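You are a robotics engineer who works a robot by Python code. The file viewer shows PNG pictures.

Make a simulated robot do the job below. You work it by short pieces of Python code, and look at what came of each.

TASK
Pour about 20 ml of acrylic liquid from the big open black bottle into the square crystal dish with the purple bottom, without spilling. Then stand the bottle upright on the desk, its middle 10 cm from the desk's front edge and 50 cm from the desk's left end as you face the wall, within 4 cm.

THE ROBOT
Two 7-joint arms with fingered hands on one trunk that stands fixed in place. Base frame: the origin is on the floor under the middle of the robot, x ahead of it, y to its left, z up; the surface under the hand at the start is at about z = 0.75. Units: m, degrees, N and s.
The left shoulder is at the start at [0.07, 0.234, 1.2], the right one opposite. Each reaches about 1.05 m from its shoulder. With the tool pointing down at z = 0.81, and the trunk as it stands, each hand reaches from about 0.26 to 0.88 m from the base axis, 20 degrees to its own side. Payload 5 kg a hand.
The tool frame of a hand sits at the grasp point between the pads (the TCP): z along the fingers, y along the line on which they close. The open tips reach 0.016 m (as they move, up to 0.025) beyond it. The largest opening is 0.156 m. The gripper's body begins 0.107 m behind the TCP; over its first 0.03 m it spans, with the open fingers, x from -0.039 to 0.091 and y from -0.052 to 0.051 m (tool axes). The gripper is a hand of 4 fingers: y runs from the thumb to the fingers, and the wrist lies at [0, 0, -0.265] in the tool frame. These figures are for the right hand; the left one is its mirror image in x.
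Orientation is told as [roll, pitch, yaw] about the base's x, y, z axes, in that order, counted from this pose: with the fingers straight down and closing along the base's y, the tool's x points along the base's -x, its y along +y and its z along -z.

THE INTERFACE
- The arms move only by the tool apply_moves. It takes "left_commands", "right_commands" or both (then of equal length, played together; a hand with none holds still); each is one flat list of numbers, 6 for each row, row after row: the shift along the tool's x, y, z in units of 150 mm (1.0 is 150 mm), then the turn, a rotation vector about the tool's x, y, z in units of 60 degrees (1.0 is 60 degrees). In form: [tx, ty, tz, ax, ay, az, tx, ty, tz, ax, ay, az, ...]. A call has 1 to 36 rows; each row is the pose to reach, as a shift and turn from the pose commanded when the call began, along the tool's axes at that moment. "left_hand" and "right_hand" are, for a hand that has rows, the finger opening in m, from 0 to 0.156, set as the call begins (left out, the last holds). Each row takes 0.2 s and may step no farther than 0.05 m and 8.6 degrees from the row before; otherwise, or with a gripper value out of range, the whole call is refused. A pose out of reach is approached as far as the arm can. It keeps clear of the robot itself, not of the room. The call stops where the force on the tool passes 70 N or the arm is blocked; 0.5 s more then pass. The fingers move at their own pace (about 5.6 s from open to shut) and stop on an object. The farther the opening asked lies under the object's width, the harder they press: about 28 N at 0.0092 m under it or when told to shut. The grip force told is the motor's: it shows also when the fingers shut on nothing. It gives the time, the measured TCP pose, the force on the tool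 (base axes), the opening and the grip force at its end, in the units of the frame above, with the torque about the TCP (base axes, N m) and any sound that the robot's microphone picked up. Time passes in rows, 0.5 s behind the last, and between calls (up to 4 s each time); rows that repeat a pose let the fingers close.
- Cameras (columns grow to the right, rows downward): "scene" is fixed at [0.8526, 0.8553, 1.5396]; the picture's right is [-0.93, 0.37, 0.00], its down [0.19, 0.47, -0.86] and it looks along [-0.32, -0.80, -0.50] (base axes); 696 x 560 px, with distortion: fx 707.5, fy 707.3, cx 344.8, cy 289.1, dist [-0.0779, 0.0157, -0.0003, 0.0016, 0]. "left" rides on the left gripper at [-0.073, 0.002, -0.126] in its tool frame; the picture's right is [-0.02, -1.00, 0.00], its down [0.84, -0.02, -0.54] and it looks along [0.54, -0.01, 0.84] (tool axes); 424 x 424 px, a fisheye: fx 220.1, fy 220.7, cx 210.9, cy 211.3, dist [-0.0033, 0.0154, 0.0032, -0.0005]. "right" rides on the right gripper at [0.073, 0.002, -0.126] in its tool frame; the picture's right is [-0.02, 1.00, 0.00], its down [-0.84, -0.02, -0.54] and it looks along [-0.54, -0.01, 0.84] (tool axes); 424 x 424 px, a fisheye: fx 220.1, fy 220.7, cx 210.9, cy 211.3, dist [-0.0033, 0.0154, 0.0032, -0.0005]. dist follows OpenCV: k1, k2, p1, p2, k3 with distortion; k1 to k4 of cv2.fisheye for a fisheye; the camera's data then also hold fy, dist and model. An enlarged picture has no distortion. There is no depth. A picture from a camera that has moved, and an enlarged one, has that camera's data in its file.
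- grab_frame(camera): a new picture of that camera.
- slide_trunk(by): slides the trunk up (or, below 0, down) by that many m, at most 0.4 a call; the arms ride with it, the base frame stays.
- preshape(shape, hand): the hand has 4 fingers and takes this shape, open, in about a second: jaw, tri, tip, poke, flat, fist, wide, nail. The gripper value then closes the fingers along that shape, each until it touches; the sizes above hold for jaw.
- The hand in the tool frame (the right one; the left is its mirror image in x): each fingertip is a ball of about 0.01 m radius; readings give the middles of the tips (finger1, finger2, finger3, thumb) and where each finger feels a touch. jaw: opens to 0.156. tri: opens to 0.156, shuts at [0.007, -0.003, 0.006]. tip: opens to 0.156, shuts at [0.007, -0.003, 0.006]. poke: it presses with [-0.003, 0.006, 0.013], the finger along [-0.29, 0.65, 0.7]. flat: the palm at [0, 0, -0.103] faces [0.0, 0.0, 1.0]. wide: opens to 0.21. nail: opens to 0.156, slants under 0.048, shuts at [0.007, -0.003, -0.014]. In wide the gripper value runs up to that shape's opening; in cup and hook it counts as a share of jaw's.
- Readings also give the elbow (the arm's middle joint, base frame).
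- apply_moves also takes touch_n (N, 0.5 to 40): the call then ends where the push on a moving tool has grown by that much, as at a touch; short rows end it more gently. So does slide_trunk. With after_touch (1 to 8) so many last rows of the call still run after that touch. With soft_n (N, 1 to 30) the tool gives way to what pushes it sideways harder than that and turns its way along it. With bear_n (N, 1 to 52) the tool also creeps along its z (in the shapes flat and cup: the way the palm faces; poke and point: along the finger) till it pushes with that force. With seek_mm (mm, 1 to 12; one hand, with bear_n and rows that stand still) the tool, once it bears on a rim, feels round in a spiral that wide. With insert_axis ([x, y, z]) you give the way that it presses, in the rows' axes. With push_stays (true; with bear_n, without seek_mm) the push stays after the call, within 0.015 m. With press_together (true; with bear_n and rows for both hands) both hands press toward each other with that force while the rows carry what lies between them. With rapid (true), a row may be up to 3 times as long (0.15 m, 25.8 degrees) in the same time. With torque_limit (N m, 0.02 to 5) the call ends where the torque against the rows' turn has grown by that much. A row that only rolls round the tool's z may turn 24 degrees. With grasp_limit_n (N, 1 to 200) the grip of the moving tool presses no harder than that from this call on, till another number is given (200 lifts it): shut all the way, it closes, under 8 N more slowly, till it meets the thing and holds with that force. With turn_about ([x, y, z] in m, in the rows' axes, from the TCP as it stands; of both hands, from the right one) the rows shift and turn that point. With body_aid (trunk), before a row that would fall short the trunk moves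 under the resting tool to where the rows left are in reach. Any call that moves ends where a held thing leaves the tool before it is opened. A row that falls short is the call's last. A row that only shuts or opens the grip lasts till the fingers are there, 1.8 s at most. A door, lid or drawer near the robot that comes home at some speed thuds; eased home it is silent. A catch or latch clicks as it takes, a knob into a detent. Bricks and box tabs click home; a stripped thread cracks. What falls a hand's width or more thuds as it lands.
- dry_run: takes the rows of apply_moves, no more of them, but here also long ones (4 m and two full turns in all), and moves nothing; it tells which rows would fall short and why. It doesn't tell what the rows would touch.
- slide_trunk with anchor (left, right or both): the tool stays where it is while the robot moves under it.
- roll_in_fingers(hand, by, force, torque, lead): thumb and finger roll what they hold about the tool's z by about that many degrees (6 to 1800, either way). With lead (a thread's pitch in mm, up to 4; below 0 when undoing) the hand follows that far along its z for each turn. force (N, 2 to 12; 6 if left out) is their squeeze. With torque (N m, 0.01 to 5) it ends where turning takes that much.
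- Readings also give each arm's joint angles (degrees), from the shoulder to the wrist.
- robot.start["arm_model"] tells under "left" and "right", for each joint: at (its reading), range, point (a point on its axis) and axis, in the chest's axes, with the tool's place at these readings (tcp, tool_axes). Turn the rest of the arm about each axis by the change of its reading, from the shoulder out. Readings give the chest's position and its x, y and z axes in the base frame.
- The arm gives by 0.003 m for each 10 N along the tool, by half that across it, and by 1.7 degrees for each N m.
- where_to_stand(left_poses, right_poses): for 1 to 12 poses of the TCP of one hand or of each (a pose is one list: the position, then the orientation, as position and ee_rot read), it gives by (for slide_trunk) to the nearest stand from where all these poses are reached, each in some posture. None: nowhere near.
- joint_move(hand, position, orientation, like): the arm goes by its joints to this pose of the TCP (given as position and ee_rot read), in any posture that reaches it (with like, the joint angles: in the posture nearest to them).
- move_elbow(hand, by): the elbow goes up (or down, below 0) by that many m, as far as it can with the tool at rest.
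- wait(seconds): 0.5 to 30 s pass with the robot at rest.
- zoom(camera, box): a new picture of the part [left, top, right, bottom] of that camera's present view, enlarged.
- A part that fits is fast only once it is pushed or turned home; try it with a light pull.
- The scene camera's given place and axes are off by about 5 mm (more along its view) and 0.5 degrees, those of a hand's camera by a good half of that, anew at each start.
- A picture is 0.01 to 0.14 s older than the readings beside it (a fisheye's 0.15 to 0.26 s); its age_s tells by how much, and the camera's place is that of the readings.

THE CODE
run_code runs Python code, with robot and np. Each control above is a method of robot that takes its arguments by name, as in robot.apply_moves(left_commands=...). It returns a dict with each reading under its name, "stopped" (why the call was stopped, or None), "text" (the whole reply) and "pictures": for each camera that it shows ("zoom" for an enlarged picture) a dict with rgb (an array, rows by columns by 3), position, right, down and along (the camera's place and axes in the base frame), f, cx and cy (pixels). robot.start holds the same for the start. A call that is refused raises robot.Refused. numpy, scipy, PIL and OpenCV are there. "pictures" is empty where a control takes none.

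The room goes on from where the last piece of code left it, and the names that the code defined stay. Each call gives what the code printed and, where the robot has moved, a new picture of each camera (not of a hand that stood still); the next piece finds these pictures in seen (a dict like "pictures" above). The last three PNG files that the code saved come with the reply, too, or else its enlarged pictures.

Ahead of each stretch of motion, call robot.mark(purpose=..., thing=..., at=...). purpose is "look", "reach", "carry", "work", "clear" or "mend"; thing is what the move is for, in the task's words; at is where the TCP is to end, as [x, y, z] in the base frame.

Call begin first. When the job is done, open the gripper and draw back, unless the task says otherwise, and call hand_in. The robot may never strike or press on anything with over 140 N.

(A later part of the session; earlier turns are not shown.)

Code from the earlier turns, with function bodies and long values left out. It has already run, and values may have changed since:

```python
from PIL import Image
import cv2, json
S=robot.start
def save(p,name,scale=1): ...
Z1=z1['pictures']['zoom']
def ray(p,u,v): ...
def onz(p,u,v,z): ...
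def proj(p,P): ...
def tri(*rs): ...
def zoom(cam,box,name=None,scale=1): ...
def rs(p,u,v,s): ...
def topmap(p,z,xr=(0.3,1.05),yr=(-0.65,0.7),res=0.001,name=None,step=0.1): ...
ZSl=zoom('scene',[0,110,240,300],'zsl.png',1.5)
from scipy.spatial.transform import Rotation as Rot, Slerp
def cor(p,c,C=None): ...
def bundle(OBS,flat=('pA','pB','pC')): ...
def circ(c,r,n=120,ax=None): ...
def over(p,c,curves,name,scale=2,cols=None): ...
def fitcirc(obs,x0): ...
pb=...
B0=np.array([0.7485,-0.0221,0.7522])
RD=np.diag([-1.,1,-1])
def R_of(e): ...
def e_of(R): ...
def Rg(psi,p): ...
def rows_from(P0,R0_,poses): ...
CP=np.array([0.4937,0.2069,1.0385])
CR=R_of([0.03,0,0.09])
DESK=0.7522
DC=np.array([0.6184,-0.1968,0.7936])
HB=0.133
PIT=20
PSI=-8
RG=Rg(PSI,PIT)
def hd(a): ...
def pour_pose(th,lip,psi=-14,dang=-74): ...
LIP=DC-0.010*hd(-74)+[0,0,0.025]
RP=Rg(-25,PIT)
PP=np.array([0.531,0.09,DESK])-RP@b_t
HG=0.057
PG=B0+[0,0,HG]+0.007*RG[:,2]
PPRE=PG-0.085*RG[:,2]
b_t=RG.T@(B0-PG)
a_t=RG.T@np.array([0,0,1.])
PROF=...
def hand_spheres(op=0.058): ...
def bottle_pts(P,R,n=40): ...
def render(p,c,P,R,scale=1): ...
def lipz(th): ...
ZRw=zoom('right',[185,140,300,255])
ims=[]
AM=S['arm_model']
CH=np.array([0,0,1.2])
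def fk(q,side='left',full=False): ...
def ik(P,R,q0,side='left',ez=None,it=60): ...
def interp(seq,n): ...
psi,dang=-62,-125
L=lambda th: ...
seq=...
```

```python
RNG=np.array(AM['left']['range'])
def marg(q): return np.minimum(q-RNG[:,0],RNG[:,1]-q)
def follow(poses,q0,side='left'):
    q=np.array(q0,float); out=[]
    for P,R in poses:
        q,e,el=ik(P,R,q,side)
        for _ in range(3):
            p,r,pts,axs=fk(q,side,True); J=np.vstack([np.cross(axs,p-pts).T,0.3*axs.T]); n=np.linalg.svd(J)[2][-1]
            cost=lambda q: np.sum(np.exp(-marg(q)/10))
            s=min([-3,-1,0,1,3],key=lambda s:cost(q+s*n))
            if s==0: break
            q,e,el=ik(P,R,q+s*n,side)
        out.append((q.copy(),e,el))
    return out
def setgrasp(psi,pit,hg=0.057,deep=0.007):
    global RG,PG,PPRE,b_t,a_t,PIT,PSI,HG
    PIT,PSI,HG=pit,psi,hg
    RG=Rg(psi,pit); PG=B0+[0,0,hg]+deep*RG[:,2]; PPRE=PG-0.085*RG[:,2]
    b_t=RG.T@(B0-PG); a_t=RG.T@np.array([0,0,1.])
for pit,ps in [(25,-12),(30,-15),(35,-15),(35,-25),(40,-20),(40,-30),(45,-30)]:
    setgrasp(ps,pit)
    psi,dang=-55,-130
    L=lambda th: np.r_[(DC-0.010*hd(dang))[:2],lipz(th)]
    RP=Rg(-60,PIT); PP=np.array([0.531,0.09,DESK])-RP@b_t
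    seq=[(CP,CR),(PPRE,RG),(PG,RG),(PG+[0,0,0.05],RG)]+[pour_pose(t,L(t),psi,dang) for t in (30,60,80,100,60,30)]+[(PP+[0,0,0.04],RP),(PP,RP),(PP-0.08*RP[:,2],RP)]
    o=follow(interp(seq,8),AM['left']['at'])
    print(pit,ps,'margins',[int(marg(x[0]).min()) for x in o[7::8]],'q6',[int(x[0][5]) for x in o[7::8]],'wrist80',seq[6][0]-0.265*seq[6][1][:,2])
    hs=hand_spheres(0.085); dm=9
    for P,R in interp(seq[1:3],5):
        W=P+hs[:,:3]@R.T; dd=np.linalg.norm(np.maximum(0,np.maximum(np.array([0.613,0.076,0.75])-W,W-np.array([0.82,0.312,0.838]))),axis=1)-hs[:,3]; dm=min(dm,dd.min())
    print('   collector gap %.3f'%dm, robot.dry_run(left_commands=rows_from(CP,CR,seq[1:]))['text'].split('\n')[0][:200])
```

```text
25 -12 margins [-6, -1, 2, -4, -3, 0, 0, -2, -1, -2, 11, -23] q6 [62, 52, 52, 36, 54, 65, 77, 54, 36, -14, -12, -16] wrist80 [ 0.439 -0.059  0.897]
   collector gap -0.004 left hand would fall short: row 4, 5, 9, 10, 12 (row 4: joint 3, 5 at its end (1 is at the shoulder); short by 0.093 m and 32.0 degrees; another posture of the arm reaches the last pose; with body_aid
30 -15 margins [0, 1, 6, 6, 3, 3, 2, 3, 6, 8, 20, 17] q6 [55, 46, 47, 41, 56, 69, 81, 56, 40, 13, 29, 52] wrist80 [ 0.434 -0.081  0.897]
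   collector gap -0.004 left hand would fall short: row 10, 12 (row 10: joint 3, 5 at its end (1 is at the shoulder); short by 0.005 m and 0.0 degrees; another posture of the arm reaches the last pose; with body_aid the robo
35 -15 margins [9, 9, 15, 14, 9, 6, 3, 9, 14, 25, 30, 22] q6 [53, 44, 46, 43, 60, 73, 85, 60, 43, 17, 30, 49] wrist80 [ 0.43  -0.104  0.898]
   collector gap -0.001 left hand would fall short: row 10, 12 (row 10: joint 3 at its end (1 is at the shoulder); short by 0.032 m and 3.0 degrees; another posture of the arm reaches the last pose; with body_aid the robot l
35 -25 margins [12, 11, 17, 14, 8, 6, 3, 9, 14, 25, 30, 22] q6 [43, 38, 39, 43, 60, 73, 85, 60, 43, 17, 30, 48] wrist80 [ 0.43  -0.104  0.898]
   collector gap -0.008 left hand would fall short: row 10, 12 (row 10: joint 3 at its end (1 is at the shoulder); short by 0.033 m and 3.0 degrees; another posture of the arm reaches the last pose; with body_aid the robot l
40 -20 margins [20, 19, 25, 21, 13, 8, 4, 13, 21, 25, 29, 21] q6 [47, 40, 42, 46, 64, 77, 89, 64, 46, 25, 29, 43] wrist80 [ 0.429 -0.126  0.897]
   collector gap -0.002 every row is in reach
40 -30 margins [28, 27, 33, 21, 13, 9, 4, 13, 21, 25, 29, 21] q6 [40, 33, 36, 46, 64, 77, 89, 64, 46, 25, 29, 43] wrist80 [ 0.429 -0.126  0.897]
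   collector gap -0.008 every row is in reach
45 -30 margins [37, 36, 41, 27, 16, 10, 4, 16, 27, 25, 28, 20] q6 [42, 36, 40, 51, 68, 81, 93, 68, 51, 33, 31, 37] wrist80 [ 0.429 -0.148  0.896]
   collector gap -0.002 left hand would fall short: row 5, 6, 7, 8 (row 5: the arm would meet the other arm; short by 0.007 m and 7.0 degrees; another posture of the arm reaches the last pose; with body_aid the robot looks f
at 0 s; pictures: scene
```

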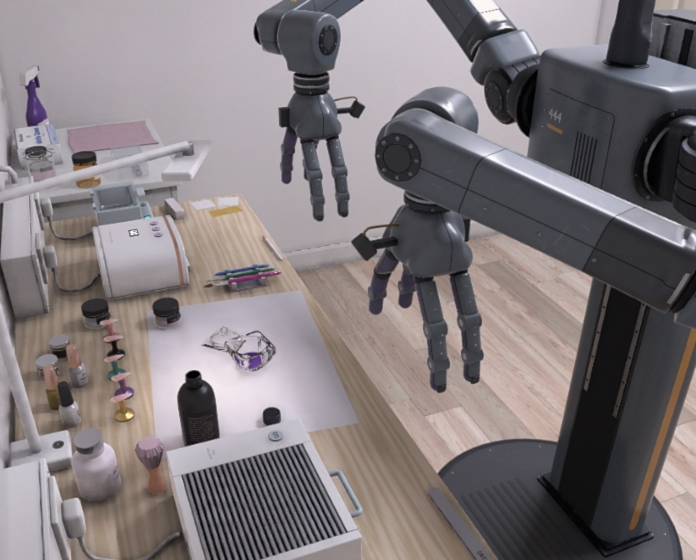

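```python
def short(r): return r['text'].split('\n')[0][:150]
print('LEFT')
for pit,ps,psi,dang,pp in [(35,-10,-75,-140,-50),(35,-10,-80,-150,-70),(38,-10,-80,-145,-60),(38,-10,-70,-140,-45)]:
    setgrasp(ps,pit)
    L=lambda th: np.r_[(DC-0.010*hd(dang))[:2],lipz(th)]
    RP=Rg(pp,PIT); PP=np.array([0.531,0.09,DESK])-RP@b_t
    seq=[(CP,CR),(PPRE,RG),(PG,RG),(PG+[0,0,0.05],RG)]+[pour_pose(t,L(t),psi,dang) for t in (30,60,80,100,60,30)]+[(PP+[0,0,0.04],RP),(PP,RP),(PP-0.08*RP[:,2],RP)]
    o=follow(interp(seq,8),AM['left']['at'])
    print(pit,ps,psi,dang,'margins',[int(marg(x[0]).min()) for x in o[7::8]],'q6',[int(x[0][5]) for x in o[7::8]],'wrist80',seq[6][0]-0.265*seq[6][1][:,2])
    print('   ',short(robot.dry_run(left_commands=rows_from(CP,CR,seq[1:]))))
print('RIGHT')
CPr=np.array([0.4707,-0.2529,1.051]); CRr=R_of([0,-0.03,0])
for pit,ps,psi,dang,pp in [(20,25,15,-50,45),(20,35,10,-55,55),(25,35,0,-65,55),(25,45,20,-45,60),(15,35,10,-55,55)]:
    setgrasp(ps,pit)
    L=lambda th: np.r_[(DC-0.010*hd(dang))[:2],lipz(th)]
    RP=Rg(pp,PIT); PP=np.array([0.531,0.09,DESK])-RP@b_t
    seq=[(PPRE,RG),(PG,RG),(PG+[0,0,0.05],RG)]+[pour_pose(t,L(t),psi,dang) for t in (30,60,80,100,60,30)]+[(PP+[0,0,0.04],RP),(PP,RP),(PP-0.08*RP[:,2],RP)]
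    F=np.diag([-1.,-1,1]); seq=[(P,R@F) for P,R in seq]
    for sg in (1,-1):
        yaw=(ps+sg*180)/2
        mid=((CPr+PPRE)/2+[0,0,0.03],Rot.from_rotvec(-np.radians(30)*hd(ps+90)).as_matrix()@R_of([0,0,yaw]))
        sq=[(CPr,CRr),mid]+seq
        o=follow(interp(sq,8),AM['right']['at'],'right')
        print(pit,ps,psi,dang,sg,'margins',[int(marg(x[0]).min()) for x in o[7::8]],'q6',[int(x[0][5]) for x in o[7::8]],np.round(o[23][0]),np.round(o[55][0]))
        print('   ',short(robot.dry_run(right_commands=rows_from(CPr,CRr,sq[1:]))))
```

```text
LEFT
35 -10 -75 -140 margins [11, 12, 16, 39, 11, 6, 3, 11, 43, 21, 25, 15] q6 [58, 48, 50, 25, 44, 58, 72, 44, 33, 19, 16, 7] wrist80 [ 0.462 -0.078  0.932]
    every row is in reach
35 -10 -80 -150 margins [11, 12, 16, 9, 5, -10, -5, 2, 49, 17, 18, 16] q6 [58, 48, 50, 0, 39, 52, 68, 35, 27, 34, 52, 63] wrist80 [ 0.479 -0.048  0.915]
    left hand would fall short: row 6, 7, 8, 10, 11, 12 (row 6: joint 5 at its end (1 is at the shoulder); short by 0.005 m and 15.0 degrees; another post
38 -10 -80 -145 margins [16, 16, 21, 47, 13, 4, 1, 13, 49, 26, 29, 22] q6 [57, 48, 50, 30, 43, 56, 71, 43, 34, 25, 30, 46] wrist80 [ 0.468 -0.077  0.93 ]
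    left hand would fall short: row 10, 11, 12 (row 10: joint 3 at its end (1 is at the shoulder); short by 0.059 m and 7.0 degrees; another posture of th
38 -10 -70 -140 margins [16, 16, 21, 33, 9, 5, 2, 9, 33, 18, 21, 11] q6 [57, 48, 50, 36, 49, 63, 77, 49, 36, 28, 31, 17] wrist80 [ 0.451 -0.088  0.914]
    every row is in reach
RIGHT
20 25 15 -50 1 margins [22, -30, -29, -23, -17, -10, 6, 4, 8, 8, -10, -14, -8] q6 [44, 53, 47, 42, 29, 3, -28, -40, -23, -37, -52, -55, -58] [ -77.  160.   38.  101. -193.   47.   48.] [ -60.  130.   15.  109. -113.  -28.   18.]
    right hand would fall short: row 2, 3, 4, 5, 6, 7, 11, 12, 13 (row 2: joint 1, 2 at its end (1 is at the shoulder); short by 0.014 m and 15.0 degrees;
20 25 15 -50 -1 margins [-14, -40, -42, -36, -54, -75, -50, -33, 10, 3, -9, -13, -8] q6 [11, -39, -34, -35, -25, -3, 5, 31, 23, 41, 53, 55, 59] [-108.  138.   64.   93.  -36.  -35.  214.] [-117.  101.   73.  123.   32.    6.  203.]
    right hand would fall short: row 1, 2, 3, 4, 5, 6, 7, 11, 12, 13 (row 1: joint 2, 7 at its end (1 is at the shoulder); short by 0.029 m and 14.0 degre
20 35 10 -55 1 margins [24, -37, -35, -26, -18, -12, -8, 4, 7, 6, -8, -12, -5] q6 [42, 28, 24, 24, 37, 13, -10, -38, -27, -43, -41, -44, -45] [ -98.  138.   68.  100. -200.   25.   18.] [ -74.  112.   39.  113. -135.  -11.   31.]
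    right hand would fall short: row 2, 3, 4, 5, 6, 7, 8, 9, 11, 12, 13 (row 2: joint 1, 2 at its end (1 is at the shoulder); short by 0.006 m and 5.0 deg
20 35 10 -55 -1 margins [-4, -49, -50, -43, -53, -71, -87, -42, -95, -52, -41, -47, -51] q6 [16, -19, -17, -18, -33, -10, 0, 17, -13, -33, -22, -22, -19] [-116.  134.   78.   88.  -55.  -17.  221.] [-154.  104.  110.  121.    8.    1.  223.]
    right hand would fall short: row 2, 3, 4, 5, 6, 7, 8, 11, 12, 13 (row 2: joint 1, 7 at its end (1 is at the shoulder); short by 0.08 m and 33.0 degree
25 35 0 -65 1 margins [24, -22, -24, -16, -8, -10, -25, -7, 5, 5, -6, -10, -2] q6 [42, 25, 23, 22, 46, 20, 2, -26, -29, -47, -35, -38, -38] [ -90.  141.   61.   98. -188.   23.   15.] [ -91.  108.   61.  119. -172.    3.   69.]
    right hand would fall short: row 3, 4, 5, 6, 7, 8, 9, 10, 11, 12, 13 (row 3: joint 1, 2 at its end (1 is at the shoulder); short by 0.077 m and 0.0 de
25 35 0 -65 -1 margins [-4, -37, -43, -35, -49, -68, -92, -74, -89, -49, -33, -39, -35] q6 [16, -20, -17, -19, -44, -19, -2, 9, -21, -44, -23, -22, -19] [-109.  135.   70.   91.  -38.  -18.  210.] [-159.  107.  116.  119.  -11.   -2.  246.]
    right hand would fall short: row 2, 3, 4, 5, 6, 7, 8, 9, 10, 11, 12, 13 (row 2: joint 1, 7 at its end (1 is at the shoulder); short by 0.068 m and 28.
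25 45 20 -45 1 margins [27, -22, -30, -21, 0, 10, 6, 2, 10, 12, -5, -10, -1] q6 [41, 5, 5, 5, 15, -19, -33, -50, -19, -22, -30, -33, -32] [ -97.  137.   70.   92. -177.    6.   -7.] [ -60.  132.   17.  105. -133.  -34.   37.]
    right hand would fall short: row 3, 4, 11, 12, 13 (row 3: joint 1, 2 at its end (1 is at the shoulder); short by 0.069 m and 0.0 degrees; another post
25 45 20 -45 -1 margins [5, -61, -58, -45, -41, -22, -10, -32, 11, 9, -4, -8, 0] q6 [21, -4, 0, -3, -15, 0, 41, 68, 14, 29, 31, 34, 33] [-125.  134.   90.   87.  -34.   -1.  190.] [-56. 142.   1. 121.  80.  42. 182.]
    right hand would fall short: row 2, 3, 4, 5, 6, 10, 11, 12, 13 (row 2: joint 1 at its end (1 is at the shoulder); short by 0.068 m and 26.0 degrees; a
15 35 10 -55 1 margins [24, -51, -48, -38, -28, -21, -26, -3, 3, 3, -9, -14, -8] q6 [41, 32, 26, 25, 44, 21, 5, -21, -33, -52, -48, -51, -53] [-106.  136.   74.  100. -212.   26.   24.] [ -92.  105.   61.  123. -180.    5.   70.]
    right hand would fall short: row 2, 3, 4, 5, 6, 7, 8, 9, 10, 11, 12, 13 (row 2: joint 1, 2 at its end (1 is at the shoulder); short by 0.017 m and 17.
15 35 10 -55 -1 margins [-4, -71, -61, -51, -59, -80, -102, -77, -102, -58, -52, -59, -65] q6 [15, -15, -17, -18, -38, -16, -1, 7, -16, -38, -22, -24, -25] [-123.  135.   85.   85.  -72.  -18.  234.] [-169.  107.  125.  119.  -22.   -1.  250.]
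    right hand would fall short: row 2, 3, 4, 5, 6, 7, 8, 9, 10, 11, 12, 13 (row 2: joint 1, 7 at its end (1 is at the shoulder); short by 0.093 m and 40.
at 0 s; pictures: scene
```

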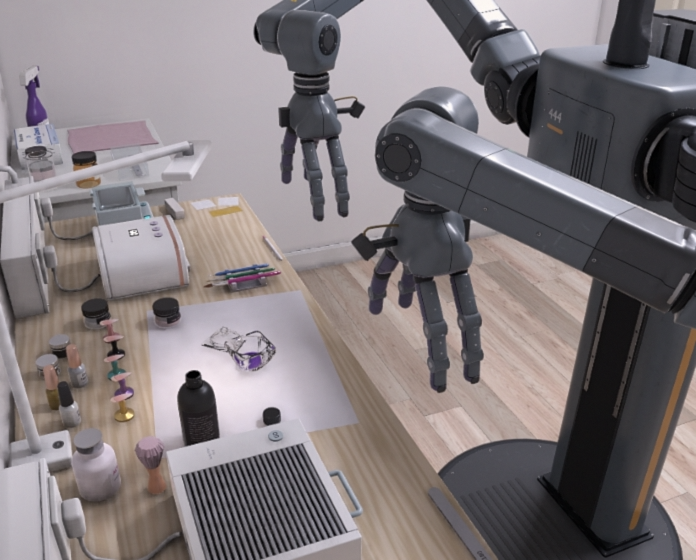

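```python
setgrasp(-9,35)
ims=[]
for psi,dang in [(-70,-130),(-75,-130),(-80,-130),(-80,-138),(-85,-135),(-90,-140),(-95,-150)]:
    L=lambda th: np.r_[(DC-0.010*hd(dang))[:2],lipz(th)]
    RP=Rg(-45,PIT); PP=np.array([0.531,0.09,DESK])-RP@b_t
    seq=[(CP,CR),(PPRE,RG),(PG,RG),(PG+[0,0,0.05],RG)]+[pour_pose(t,L(t),psi,dang) for t in (50,60,80,95,60,50)]+[(PP+[0,0,0.04],RP),(PP,RP),(PP-0.08*RP[:,2],RP)]
    o=follow(interp(seq,8),AM['left']['at'])
    print(psi,dang,'margins',[int(marg(x[0]).min()) for x in o[7::8]],'q6',[int(x[0][5]) for x in o[7::8]],'wrist80',seq[6][0]-0.265*seq[6][1][:,2],np.round(o[47][0]))
    print('   ',short(robot.dry_run(left_commands=rows_from(CP,CR,seq[1:]))))
    P,R=seq[6]; ims.append(render(ZRw,'r',P,R))
Image.fromarray(np.vstack([np.hstack(ims[:4]),np.hstack(ims[3:])])).save('cand.png')
```

```text
-70 -130 margins [12, 12, 17, 23, 19, 14, 12, 19, 23, 17, 22, 12] q6 [59, 49, 51, 47, 52, 66, 76, 52, 47, 21, 27, 11] wrist80 [ 0.452 -0.11   0.948] [  98.   -0. -124.   91. -149.   66.  -72.]
    left hand would fall short: row 7, 8, 9 (row 7: the arm would meet the other arm; short by 0.009 m and 9.0 degrees; another posture of the arm reaches
-75 -130 margins [12, 12, 17, 30, 24, 18, 15, 24, 30, 17, 22, 12] q6 [59, 49, 51, 47, 52, 65, 76, 52, 47, 21, 27, 11] wrist80 [ 0.461 -0.115  0.963] [  97.    2. -121.   90. -145.   65.  -81.]
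    left hand would fall short: row 6, 7, 8 (row 6: the arm would meet the other arm; short by 0.001 m and 5.0 degrees; another posture of the arm reaches
-80 -130 margins [12, 12, 17, 36, 30, 22, 17, 30, 36, 18, 22, 12] q6 [59, 49, 51, 48, 52, 65, 76, 53, 48, 21, 28, 11] wrist80 [ 0.472 -0.12   0.978] [  95.    4. -117.   88. -142.   65.  -91.]
    left hand would fall short: row 6, 7, 8 (row 6: the arm would meet the other arm; short by 0.003 m and 6.0 degrees; another posture of the arm reaches
-80 -138 margins [12, 12, 17, 31, 21, 13, 9, 21, 30, 18, 22, 12] q6 [59, 49, 51, 39, 45, 57, 68, 45, 41, 22, 28, 11] wrist80 [ 0.469 -0.09   0.954] [  99.    3. -125.   92. -151.   58.  -78.]
    every row is in reach
-85 -135 margins [12, 12, 17, 41, 31, 21, 16, 31, 39, 18, 22, 12] q6 [59, 49, 51, 43, 49, 60, 71, 49, 45, 22, 28, 11] wrist80 [ 0.479 -0.107  0.978] [  95.    6. -118.   89. -143.   61.  -94.]
    left hand would fall short: row 7, 8 (row 7: the arm would meet the other arm; short by 0.016 m and 19.0 degrees; another posture of the arm reaches t
-90 -140 margins [12, 12, 17, 40, 33, 19, 14, 33, 44, 18, 22, 12] q6 [59, 49, 51, 38, 45, 55, 66, 45, 42, 22, 28, 11] wrist80 [ 0.487 -0.096  0.978] [  95.    8. -118.   89. -144.   56.  -97.]
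    left hand would fall short: row 7 (row 7: the arm would meet the other arm; short by 0.01 m and 11.0 degrees; another posture of the arm reaches the l
-95 -150 margins [12, 12, 17, 26, 34, 10, 5, 34, 38, 18, 22, 12] q6 [59, 49, 51, 21, 36, 45, 56, 36, 33, 23, 28, 11] wrist80 [ 0.499 -0.066  0.963] [  96.   10. -120.   91. -153.   46.  -94.]
    every row is in reach
at 0 s; pictures: scene, cand.png
```

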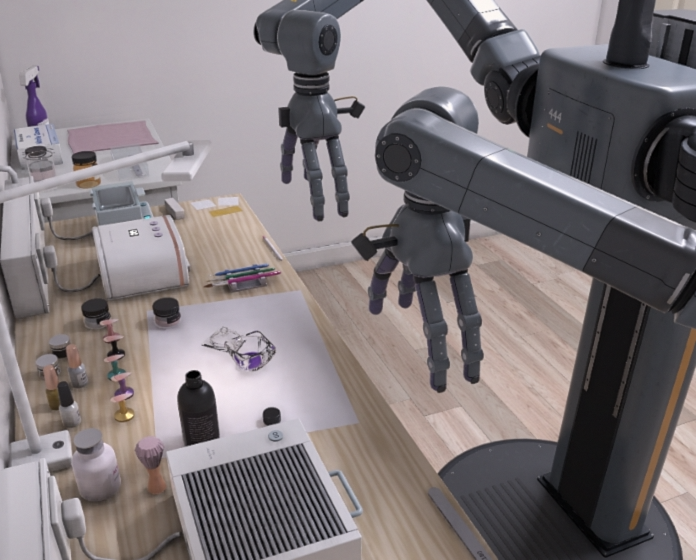

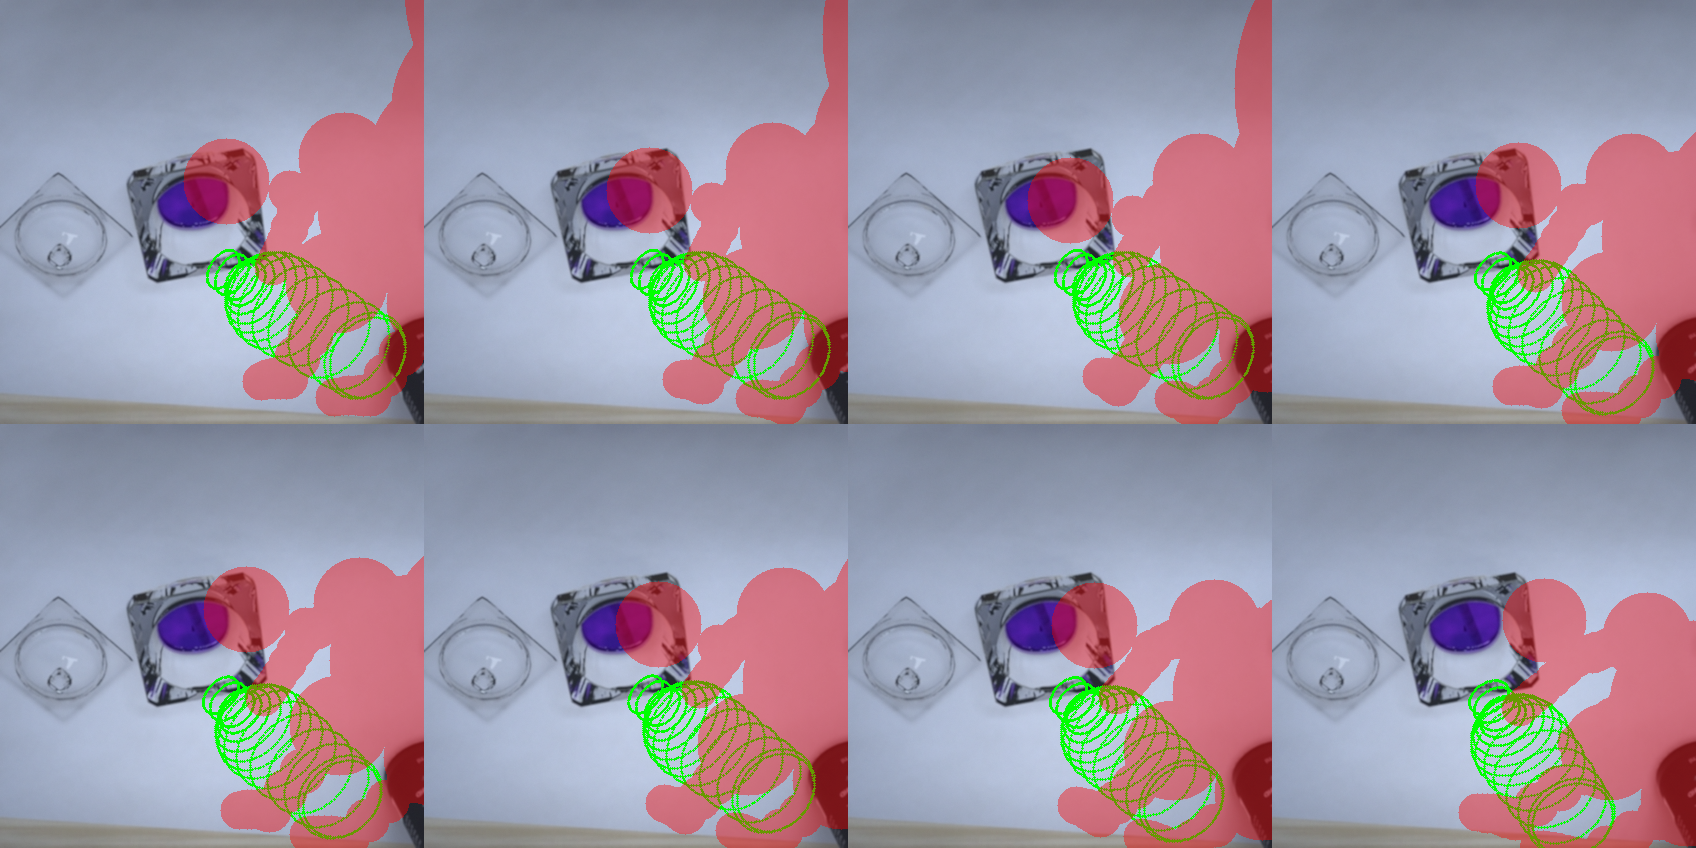

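View /workdir/runs/start0/cand.png

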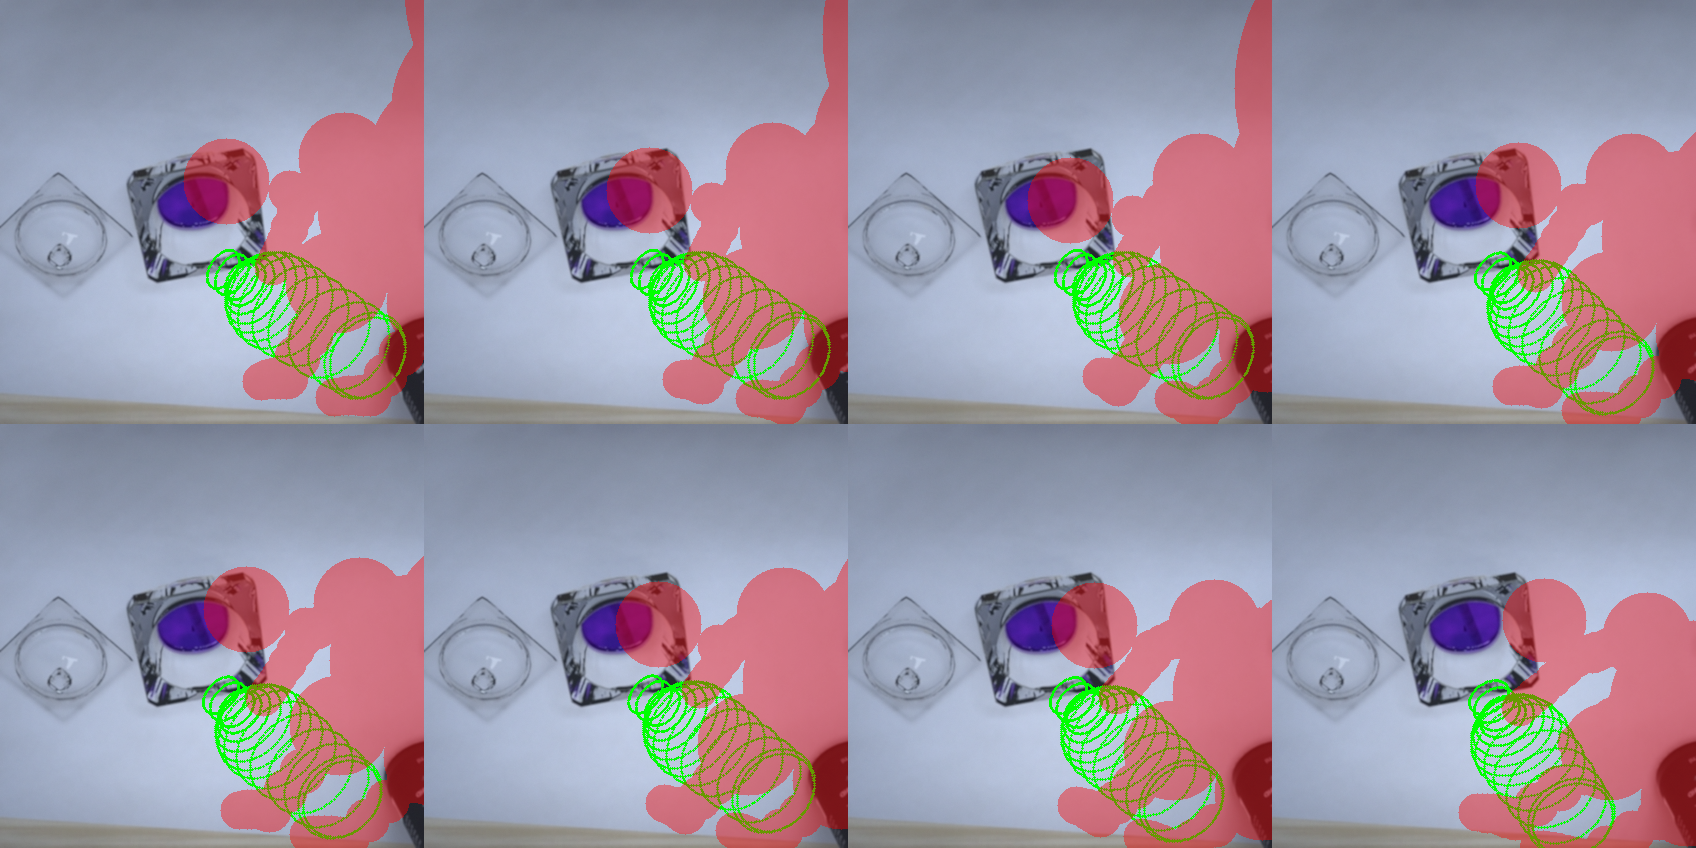

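```python
PR1=np.array([0.505,-0.37,1.01]); RR1=R_of([0,0,40])
def vcam(P,R,target,f=900):
    o=P+R@[0.073,0.002,-0.126]; al=(target-o)/np.linalg.norm(target-o); ri=R[:,1]-al*(R[:,1]@al); ri/=np.linalg.norm(ri)
    return dict(position=o,along=al,right=ri,down=np.cross(al,ri),f=f,cx=212,cy=212,rgb=np.full((424,424,3),200,np.uint8))
V=vcam(PR1,RR1,DC); V['rgb']=over(V,'r',[circ(DC,0.03),circ(pb[0][:3],0.023),circ(pb[0][:3]+[0,0,0.011],0.0255)],None,1,cols=[(0,0,0),(80,0,160),(0,0,255)])
ims=[]
for psi,dang in [(-45,-100),(-55,-110),(-55,-118),(-62,-120),(-70,-122),(-70,-130),(-75,-130),(-80,-135)]:
    L=lambda th: np.r_[(DC-0.010*hd(dang))[:2],lipz(th)]
    RP=Rg(-45,PIT); PP=np.array([0.531,0.09,DESK])-RP@b_t
    seq=[(CP,CR),(PPRE,RG),(PG,RG),(PG+[0,0,0.05],RG)]+[pour_pose(t,L(t),psi,dang) for t in (50,60,80,95,60,50)]+[(PP+[0,0,0.04],RP),(PP,RP),(PP-0.08*RP[:,2],RP)]
    o=follow(interp(seq,8),AM['left']['at'])
    print(psi,dang,'margins',[int(marg(x[0]).min()) for x in o[7::8]],'wrist80',seq[6][0]-0.265*seq[6][1][:,2],np.round(o[47][0]))
    print('   ',short(robot.dry_run(left_commands=rows_from(CP,CR,seq[1:]),right_commands=rows_from(CPr,CRr,[(PR1,RR1)]*(len(seq)-1)))))
    P,R=seq[6]; ims.append(render(V,'r',P,R))
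Image.fromarray(np.vstack([np.hstack(ims[:4]),np.hstack(ims[4:])])).save('cand.png')
```

```text
-45 -100 margins [12, 12, 17, 30, 25, 16, 8, 25, 30, 17, 22, 12] wrist80 [ 0.441 -0.204  0.963] [  89.   -7. -114.   78. -137.   92.  -72.]
    left hand would fall short: row 7, 8 (row 7: the arm would meet the other arm; short by 0.009 m and 8.0 degrees; another posture of the arm reaches th
-55 -110 margins [12, 12, 17, 28, 27, 19, 12, 27, 28, 17, 22, 12] wrist80 [ 0.443 -0.173  0.963] [  91.   -3. -116.   83. -140.   84.  -76.]
    every row is in reach
-55 -118 margins [12, 12, 17, 21, 20, 17, 12, 20, 21, 17, 22, 12] wrist80 [ 0.432 -0.146  0.938] [  95.   -4. -122.   87. -147.   79.  -67.]
    every row is in reach
-62 -120 margins [12, 12, 17, 25, 23, 19, 14, 23, 25, 17, 22, 12] wrist80 [ 0.443 -0.141  0.954] [  95.   -1. -120.   88. -144.   76.  -74.]
    every row is in reach
-70 -122 margins [12, 12, 17, 31, 28, 22, 17, 28, 31, 17, 22, 12] wrist80 [ 0.458 -0.139  0.972] [  94.    1. -117.   87. -141.   73.  -84.]
    every row is in reach
-70 -130 margins [12, 12, 17, 23, 19, 14, 12, 19, 23, 17, 22, 12] wrist80 [ 0.452 -0.11   0.948] [  98.   -0. -124.   91. -149.   66.  -72.]
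    every row is in reach
-75 -130 margins [12, 12, 17, 30, 24, 18, 15, 24, 30, 17, 22, 12] wrist80 [ 0.461 -0.115  0.963] [  97.    2. -121.   90. -145.   65.  -81.]
    every row is in reach
-80 -135 margins [12, 12, 17, 33, 25, 16, 13, 25, 32, 18, 22, 12] wrist80 [ 0.469 -0.101  0.963] [  98.    4. -122.   91. -147.   60.  -83.]
    every row is in reach
at 0 s; pictures: scene, cand.png
```

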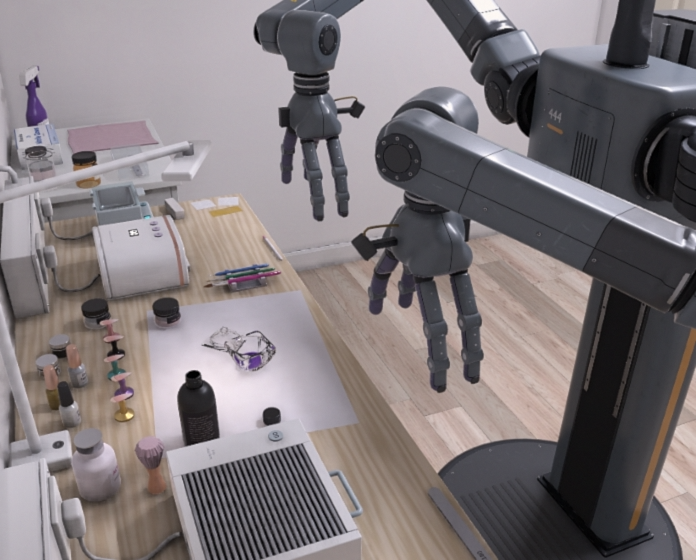

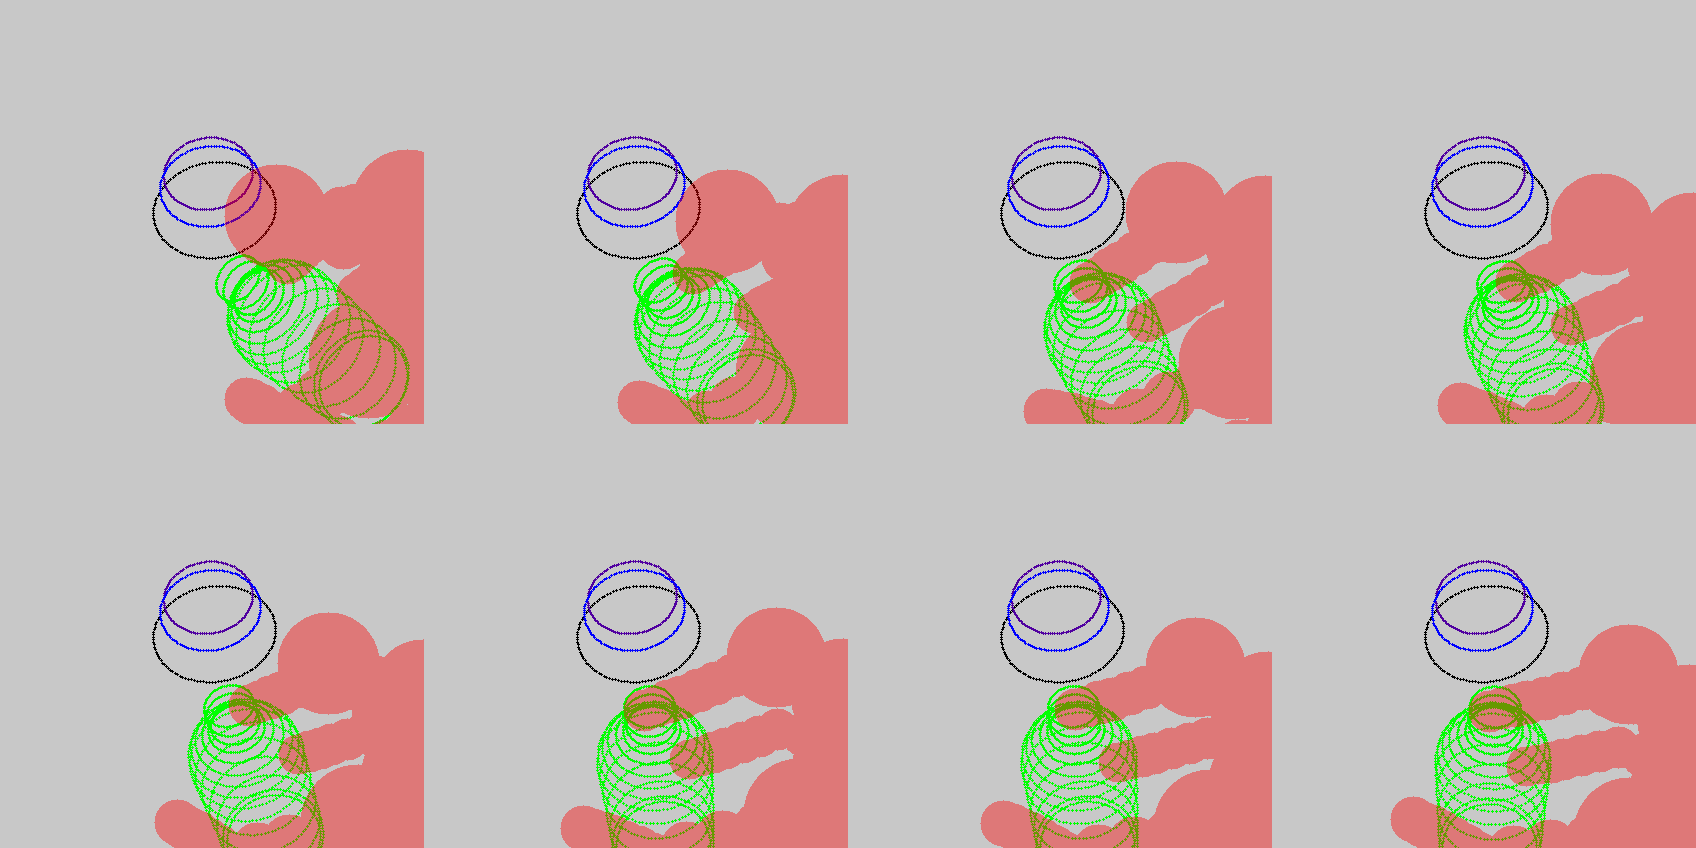

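```python
def ease(n): 
    t=np.linspace(0,1,n+1)[1:]; return t*t*(3-2*t)
def bez(pts,s):
    p=np.array(pts,float)
    while len(p)>1: p=p[:-1]*(1-s)+p[1:]*s
    return p[0]
def bezarc(pts,ss):
    T=np.linspace(0,1,200); X=np.array([bez(pts,t) for t in T]); l=np.r_[0,np.cumsum(np.linalg.norm(np.diff(X,axis=0),axis=1))]
    return [bez(pts,np.interp(s*l[-1],l,T)) for s in ss]
def slerp(R0_,R1,s): return Rot.from_rotvec(s*Rot.from_matrix(R1@R0_.T).as_rotvec()).as_matrix()@R0_
def boxgap(W,r,lo,hi): return (np.linalg.norm(np.maximum(0,np.maximum(np.array(lo)-W,W-np.array(hi))),axis=1)-r).min()
COLL=([0.613,0.076,0.75],[0.82,0.312,0.838])
setgrasp(-8,35,hg=0.057,deep=0.004)
PPRE=PG-0.078*RG[:,2]
n=17; ss=ease(n)
Ps=bezarc([CP,CP+[0.02,-0.10,-0.02],PPRE-0.11*RG[:,2],PPRE],ss)
reach=[(P,slerp(CR,RG,s)) for P,s in zip(Ps,ss)]
sr=np.r_[ease(10),np.ones(n-10)]
reachR=[(CPr+s*(PR1-CPr),slerp(CRr,RR1,s)) for s in sr]
for i,(P,R) in enumerate(reach):
    op=max(0.082,0.156-0.0279*0.2*i); hs=hand_spheres(op); W=P+hs[:,:3]@R.T
    print(i,P,'op %.3f coll %.3f bottle %.3f'%(op,boxgap(W,hs[:,3],*COLL),(np.hypot(*(W[:,:2]-B0[:2]).T)-0.029-hs[:,3]).min()),'wrist',P-0.265*R[:,2])
print(robot.dry_run(left_commands=rows_from(CP,CR,reach+[(PG,RG)]),right_commands=rows_from(CPr,CRr,reachR+reachR[-1:]))['text'])
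```

```text
0 [0.494 0.203 1.038] op 0.156 coll 0.205 bottle 0.221 wrist [0.492 0.203 1.303]
1 [0.497 0.194 1.035] op 0.150 coll 0.202 bottle 0.218 wrist [0.487 0.194 1.3  ]
2 [0.501 0.179 1.031] op 0.145 coll 0.196 bottle 0.211 wrist [0.48  0.18  1.295]
3 [0.508 0.16  1.024] op 0.139 coll 0.187 bottle 0.201 wrist [0.472 0.163 1.286]
4 [0.517 0.139 1.014] op 0.134 coll 0.175 bottle 0.186 wrist [0.464 0.143 1.273]
5 [0.528 0.117 1.001] op 0.128 coll 0.160 bottle 0.169 wrist [0.457 0.123 1.256]
6 [0.542 0.094 0.986] op 0.123 coll 0.143 bottle 0.152 wrist [0.45  0.103 1.234]
7 [0.558 0.073 0.969] op 0.117 coll 0.122 bottle 0.133 wrist [0.446 0.084 1.209]
8 [0.575 0.053 0.951] op 0.111 coll 0.095 bottle 0.115 wrist [0.444 0.066 1.18 ]
9 [0.594 0.035 0.932] op 0.106 coll 0.069 bottle 0.098 wrist [0.444 0.051 1.15 ]
10 [0.613 0.019 0.914] op 0.100 coll 0.045 bottle 0.082 wrist [0.446 0.039 1.119]
11 [0.631 0.007 0.897] op 0.095 coll 0.029 bottle 0.067 wrist [0.45  0.029 1.089]
12 [ 0.649 -0.002  0.882] op 0.089 coll 0.021 bottle 0.053 wrist [0.456 0.023 1.062]
13 [ 0.665 -0.008  0.869] op 0.083 coll 0.021 bottle 0.041 wrist [0.462 0.019 1.038]
14 [ 0.677 -0.012  0.86 ] op 0.082 coll 0.019 bottle 0.033 wrist [0.468 0.017 1.02 ]
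15 [ 0.686 -0.013  0.854] op 0.082 coll 0.016 bottle 0.028 wrist [0.472 0.017 1.008]
16 [ 0.688 -0.014  0.852] op 0.082 coll 0.015 bottle 0.026 wrist [0.474 0.017 1.004]
every row is in reach
left fingertips at the last pose, as now bent (base frame): [[0.781, 0.062, 0.822], [0.756, 0.065, 0.786], [0.731, -0.109, 0.786], [0.756, -0.112, 0.822]]
right fingertips at the last pose, as now bent (base frame): [[0.432, -0.318, 1.004], [0.466, -0.289, 1.004], [0.578, -0.423, 1.004], [0.544, -0.451, 1.004]]
at 0 s; pictures: scene
```

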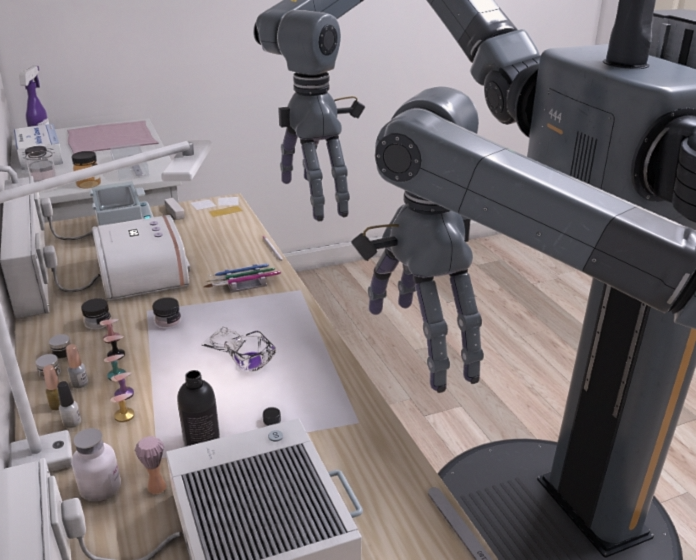

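```python
q=cor(ZSl,'s')
for z in (1.1,1.15,1.18,1.22):
    pts=[onz(q,u/1.5,v/1.5,z) for u,v in [(712,292),(835,290),(918,155),(822,215)]]
    print(z,*pts,'len',np.linalg.norm(pts[2]-pts[1]),'dir',np.degrees(np.arctan2(*(pts[2]-pts[1])[[1,0]])),'arm dir',np.degrees(np.arctan2(pts[3][1]+0.06,pts[3][0]-1.0)))
```

```text
1.1 [ 0.723 -0.311  1.1  ] [ 0.676 -0.296  1.1  ] [ 0.609 -0.449  1.1  ] [ 0.664 -0.385  1.1  ] len 0.167844739655538 dir -113.69033371207638 arm dir -135.89074828624473
1.15 [ 0.738 -0.178  1.15 ] [ 0.697 -0.164  1.15 ] [ 0.637 -0.301  1.15 ] [ 0.686 -0.244  1.15 ] len 0.1486240625360037 dir -113.69033371207641 arm dir -149.63292399870636
1.18 [ 0.747 -0.098  1.18 ] [ 0.709 -0.086  1.18 ] [ 0.654 -0.211  1.18 ] [ 0.699 -0.159  1.18 ] len 0.13709165626428307 dir -113.69033371207637 arm dir -161.78168412967977
1.22 [0.759 0.008 1.22 ] [0.725 0.019 1.22 ] [ 0.676 -0.092  1.22 ] [ 0.717 -0.046  1.22 ] len 0.12171511456865548 dir -113.69033371207642 arm dir 177.12774260549446
at 0 s; pictures: none, as the robot has not moved
```

```python
LOG=[]
def move(poses,right=None,**kw):
    global CP,CR,CPr,CRr
    a=dict(left_commands=rows_from(CP,CR,poses))
    if right: a['right_commands']=rows_from(CPr,CRr,right)
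    r=robot.apply_moves(**a,**kw); LOG.append(r)
    if r['stopped'] is None:
        CP,CR=np.array(poses[-1][0]),poses[-1][1]
        if right: CPr,CRr=right[-1]
    else:
        CP,CR=np.array(r['left_position']),R_of(r['left_ee_rot'])
    return r
robot.mark(purpose='reach',thing='big open black bottle',at=[float(v) for v in PG])
r=move(reach,reachR,left_hand=0.082)
print(r['text']); print('cmd',CP,e_of(CR))
```

```text
clock: 3.9
left_position: [0.6882, -0.0145, 0.8504]
left_ee_rot: [0.1, -55.1, -7.9]
left_force: [0.1, 0.3, 0.0]
left_ft_torque: [-0.01, -0.01, 0.0]
left_opening: 0.0815
left_grasp_force: 0.1
left_shape: jaw
left_fingertips: [[-0.0216, 0.0499, 0.0061], [0.0225, 0.0502, 0.0058], [0.0221, -0.0515, 0.0058], [-0.0215, -0.0502, 0.0065]]
left_joint angles: [70.6, 36.1, -88.5, 108.1, -161.8, 66.8, -11.3]
left_elbow: [0.3569, 0.4136, 1.1023]
right_position: [0.5044, -0.3692, 1.0099]
right_ee_rot: [0.2, -0.2, 40.2]
right_force: [0.1, 0.3, -0.1]
right_ft_torque: [0.02, 0.0, -0.01]
right_opening: 0.1558
right_grasp_force: 0.1
right_shape: jaw
right_fingertips: [[0.0215, 0.0867, 0.0063], [-0.0225, 0.087, 0.0061], [-0.0221, -0.087, 0.0062], [0.0219, -0.0877, 0.0056]]
right_joint angles: [-9.4, 114.1, 7.0, 109.1, -68.1, 79.4, 70.4]
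right_elbow: [0.1265, -0.5525, 1.337]
left joints allow a turn about the tool's z of: [220.0, -190.0]
right joints allow a turn about the tool's z of: [120.0, -240.0]
trunk travel left (down, up): [-0.586, 0.354]
chest position: [-0.0001, -0.0004, 1.1994]
chest axes: [[1.0, 0.0, -0.0002], [0.0, 1.0, 0.0002], [0.0002, -0.0002, 1.0]]
cmd [ 0.688 -0.014  0.852] [ -0. -55.  -8.]
at 4 s; pictures: scene, right, left
```

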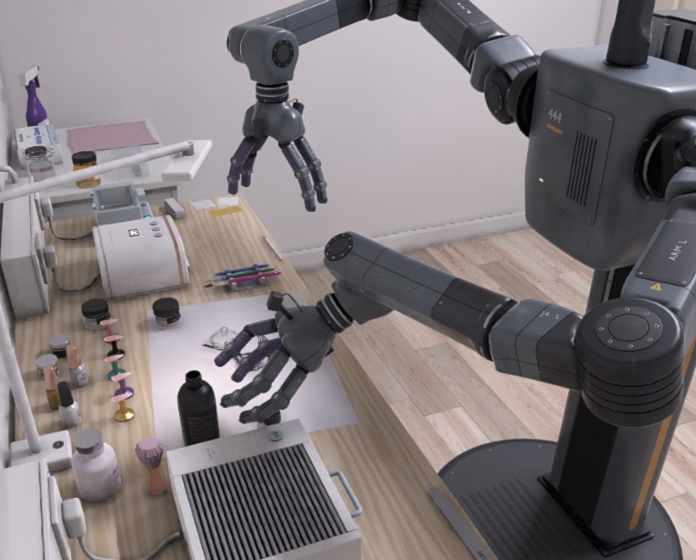

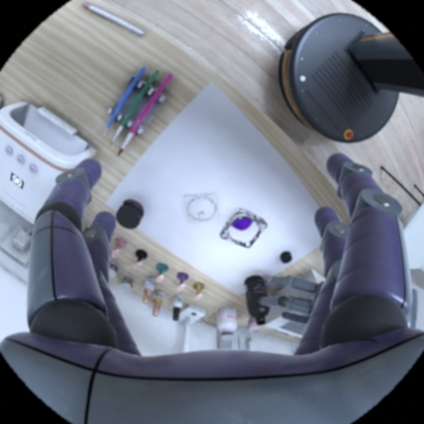

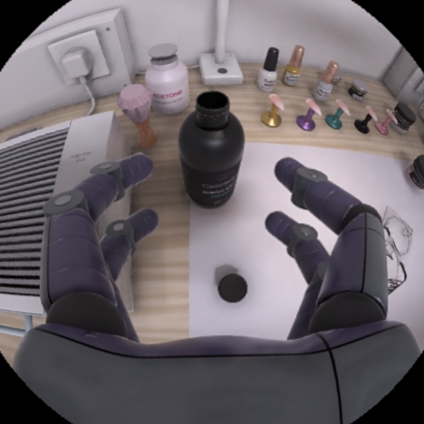

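```python
np.set_printoptions(precision=4,suppress=True,linewidth=160)
L1=seen['left'];R1=seen['right']
ZL3=zoom('left',[145,80,280,215])
cv=[circ(B0+[0,0,h],r,80) for h,r in PROF]+[circ(B0+[0,0,0.133],0.0097,60)]
over(ZL3,'l',cv,'o1.png',2)
ZS3=zoom('scene',[190,280,370,440],'zs3.png',1.5)
save(L1,'l1.png',2.5)
w0=robot.wait(seconds=2); print(w0['text'])
```

```text
clock: 5.9
left_position: [0.688, -0.0144, 0.8504]
left_ee_rot: [0.1, -55.1, -7.9]
left_force: [0.2, 0.4, 0.3]
left_mean force: [-0.05, -0.14, 0.03]
left_ft_torque: [0.02, 0.01, 0.02]
left_opening: 0.0815
left_grasp_force: 0.2
left_shape: jaw
left_fingertips: [[-0.0216, 0.0499, 0.0061], [0.0225, 0.0502, 0.0058], [0.0221, -0.0515, 0.0058], [-0.0215, -0.0502, 0.0065]]
left_joint angles: [70.6, 36.1, -88.5, 108.1, -161.8, 66.8, -11.3]
left_elbow: [0.3569, 0.4136, 1.1023]
right_position: [0.5044, -0.3691, 1.0099]
right_ee_rot: [0.2, -0.2, 40.2]
right_force: [0.7, 0.0, -0.3]
right_mean force: [0.01, 0.12, -0.11]
right_ft_torque: [0.03, 0.0, 0.04]
right_opening: 0.1558
right_grasp_force: 0.1
right_shape: jaw
right_fingertips: [[0.0215, 0.0867, 0.0063], [-0.0225, 0.087, 0.0061], [-0.0221, -0.087, 0.0062], [0.0219, -0.0877, 0.0056]]
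right_joint angles: [-9.4, 114.1, 7.0, 109.1, -68.1, 79.4, 70.4]
right_elbow: [0.1265, -0.5525, 1.337]
trunk travel left (down, up): [-0.586, 0.354]
chest position: [-0.0001, -0.0003, 1.1994]
chest axes: [[1.0, 0.0, -0.0002], [0.0, 1.0, 0.0001], [0.0002, -0.0001, 1.0]]
at 6 s; pictures: scene, o1.png, zs3.png, l1.png
```

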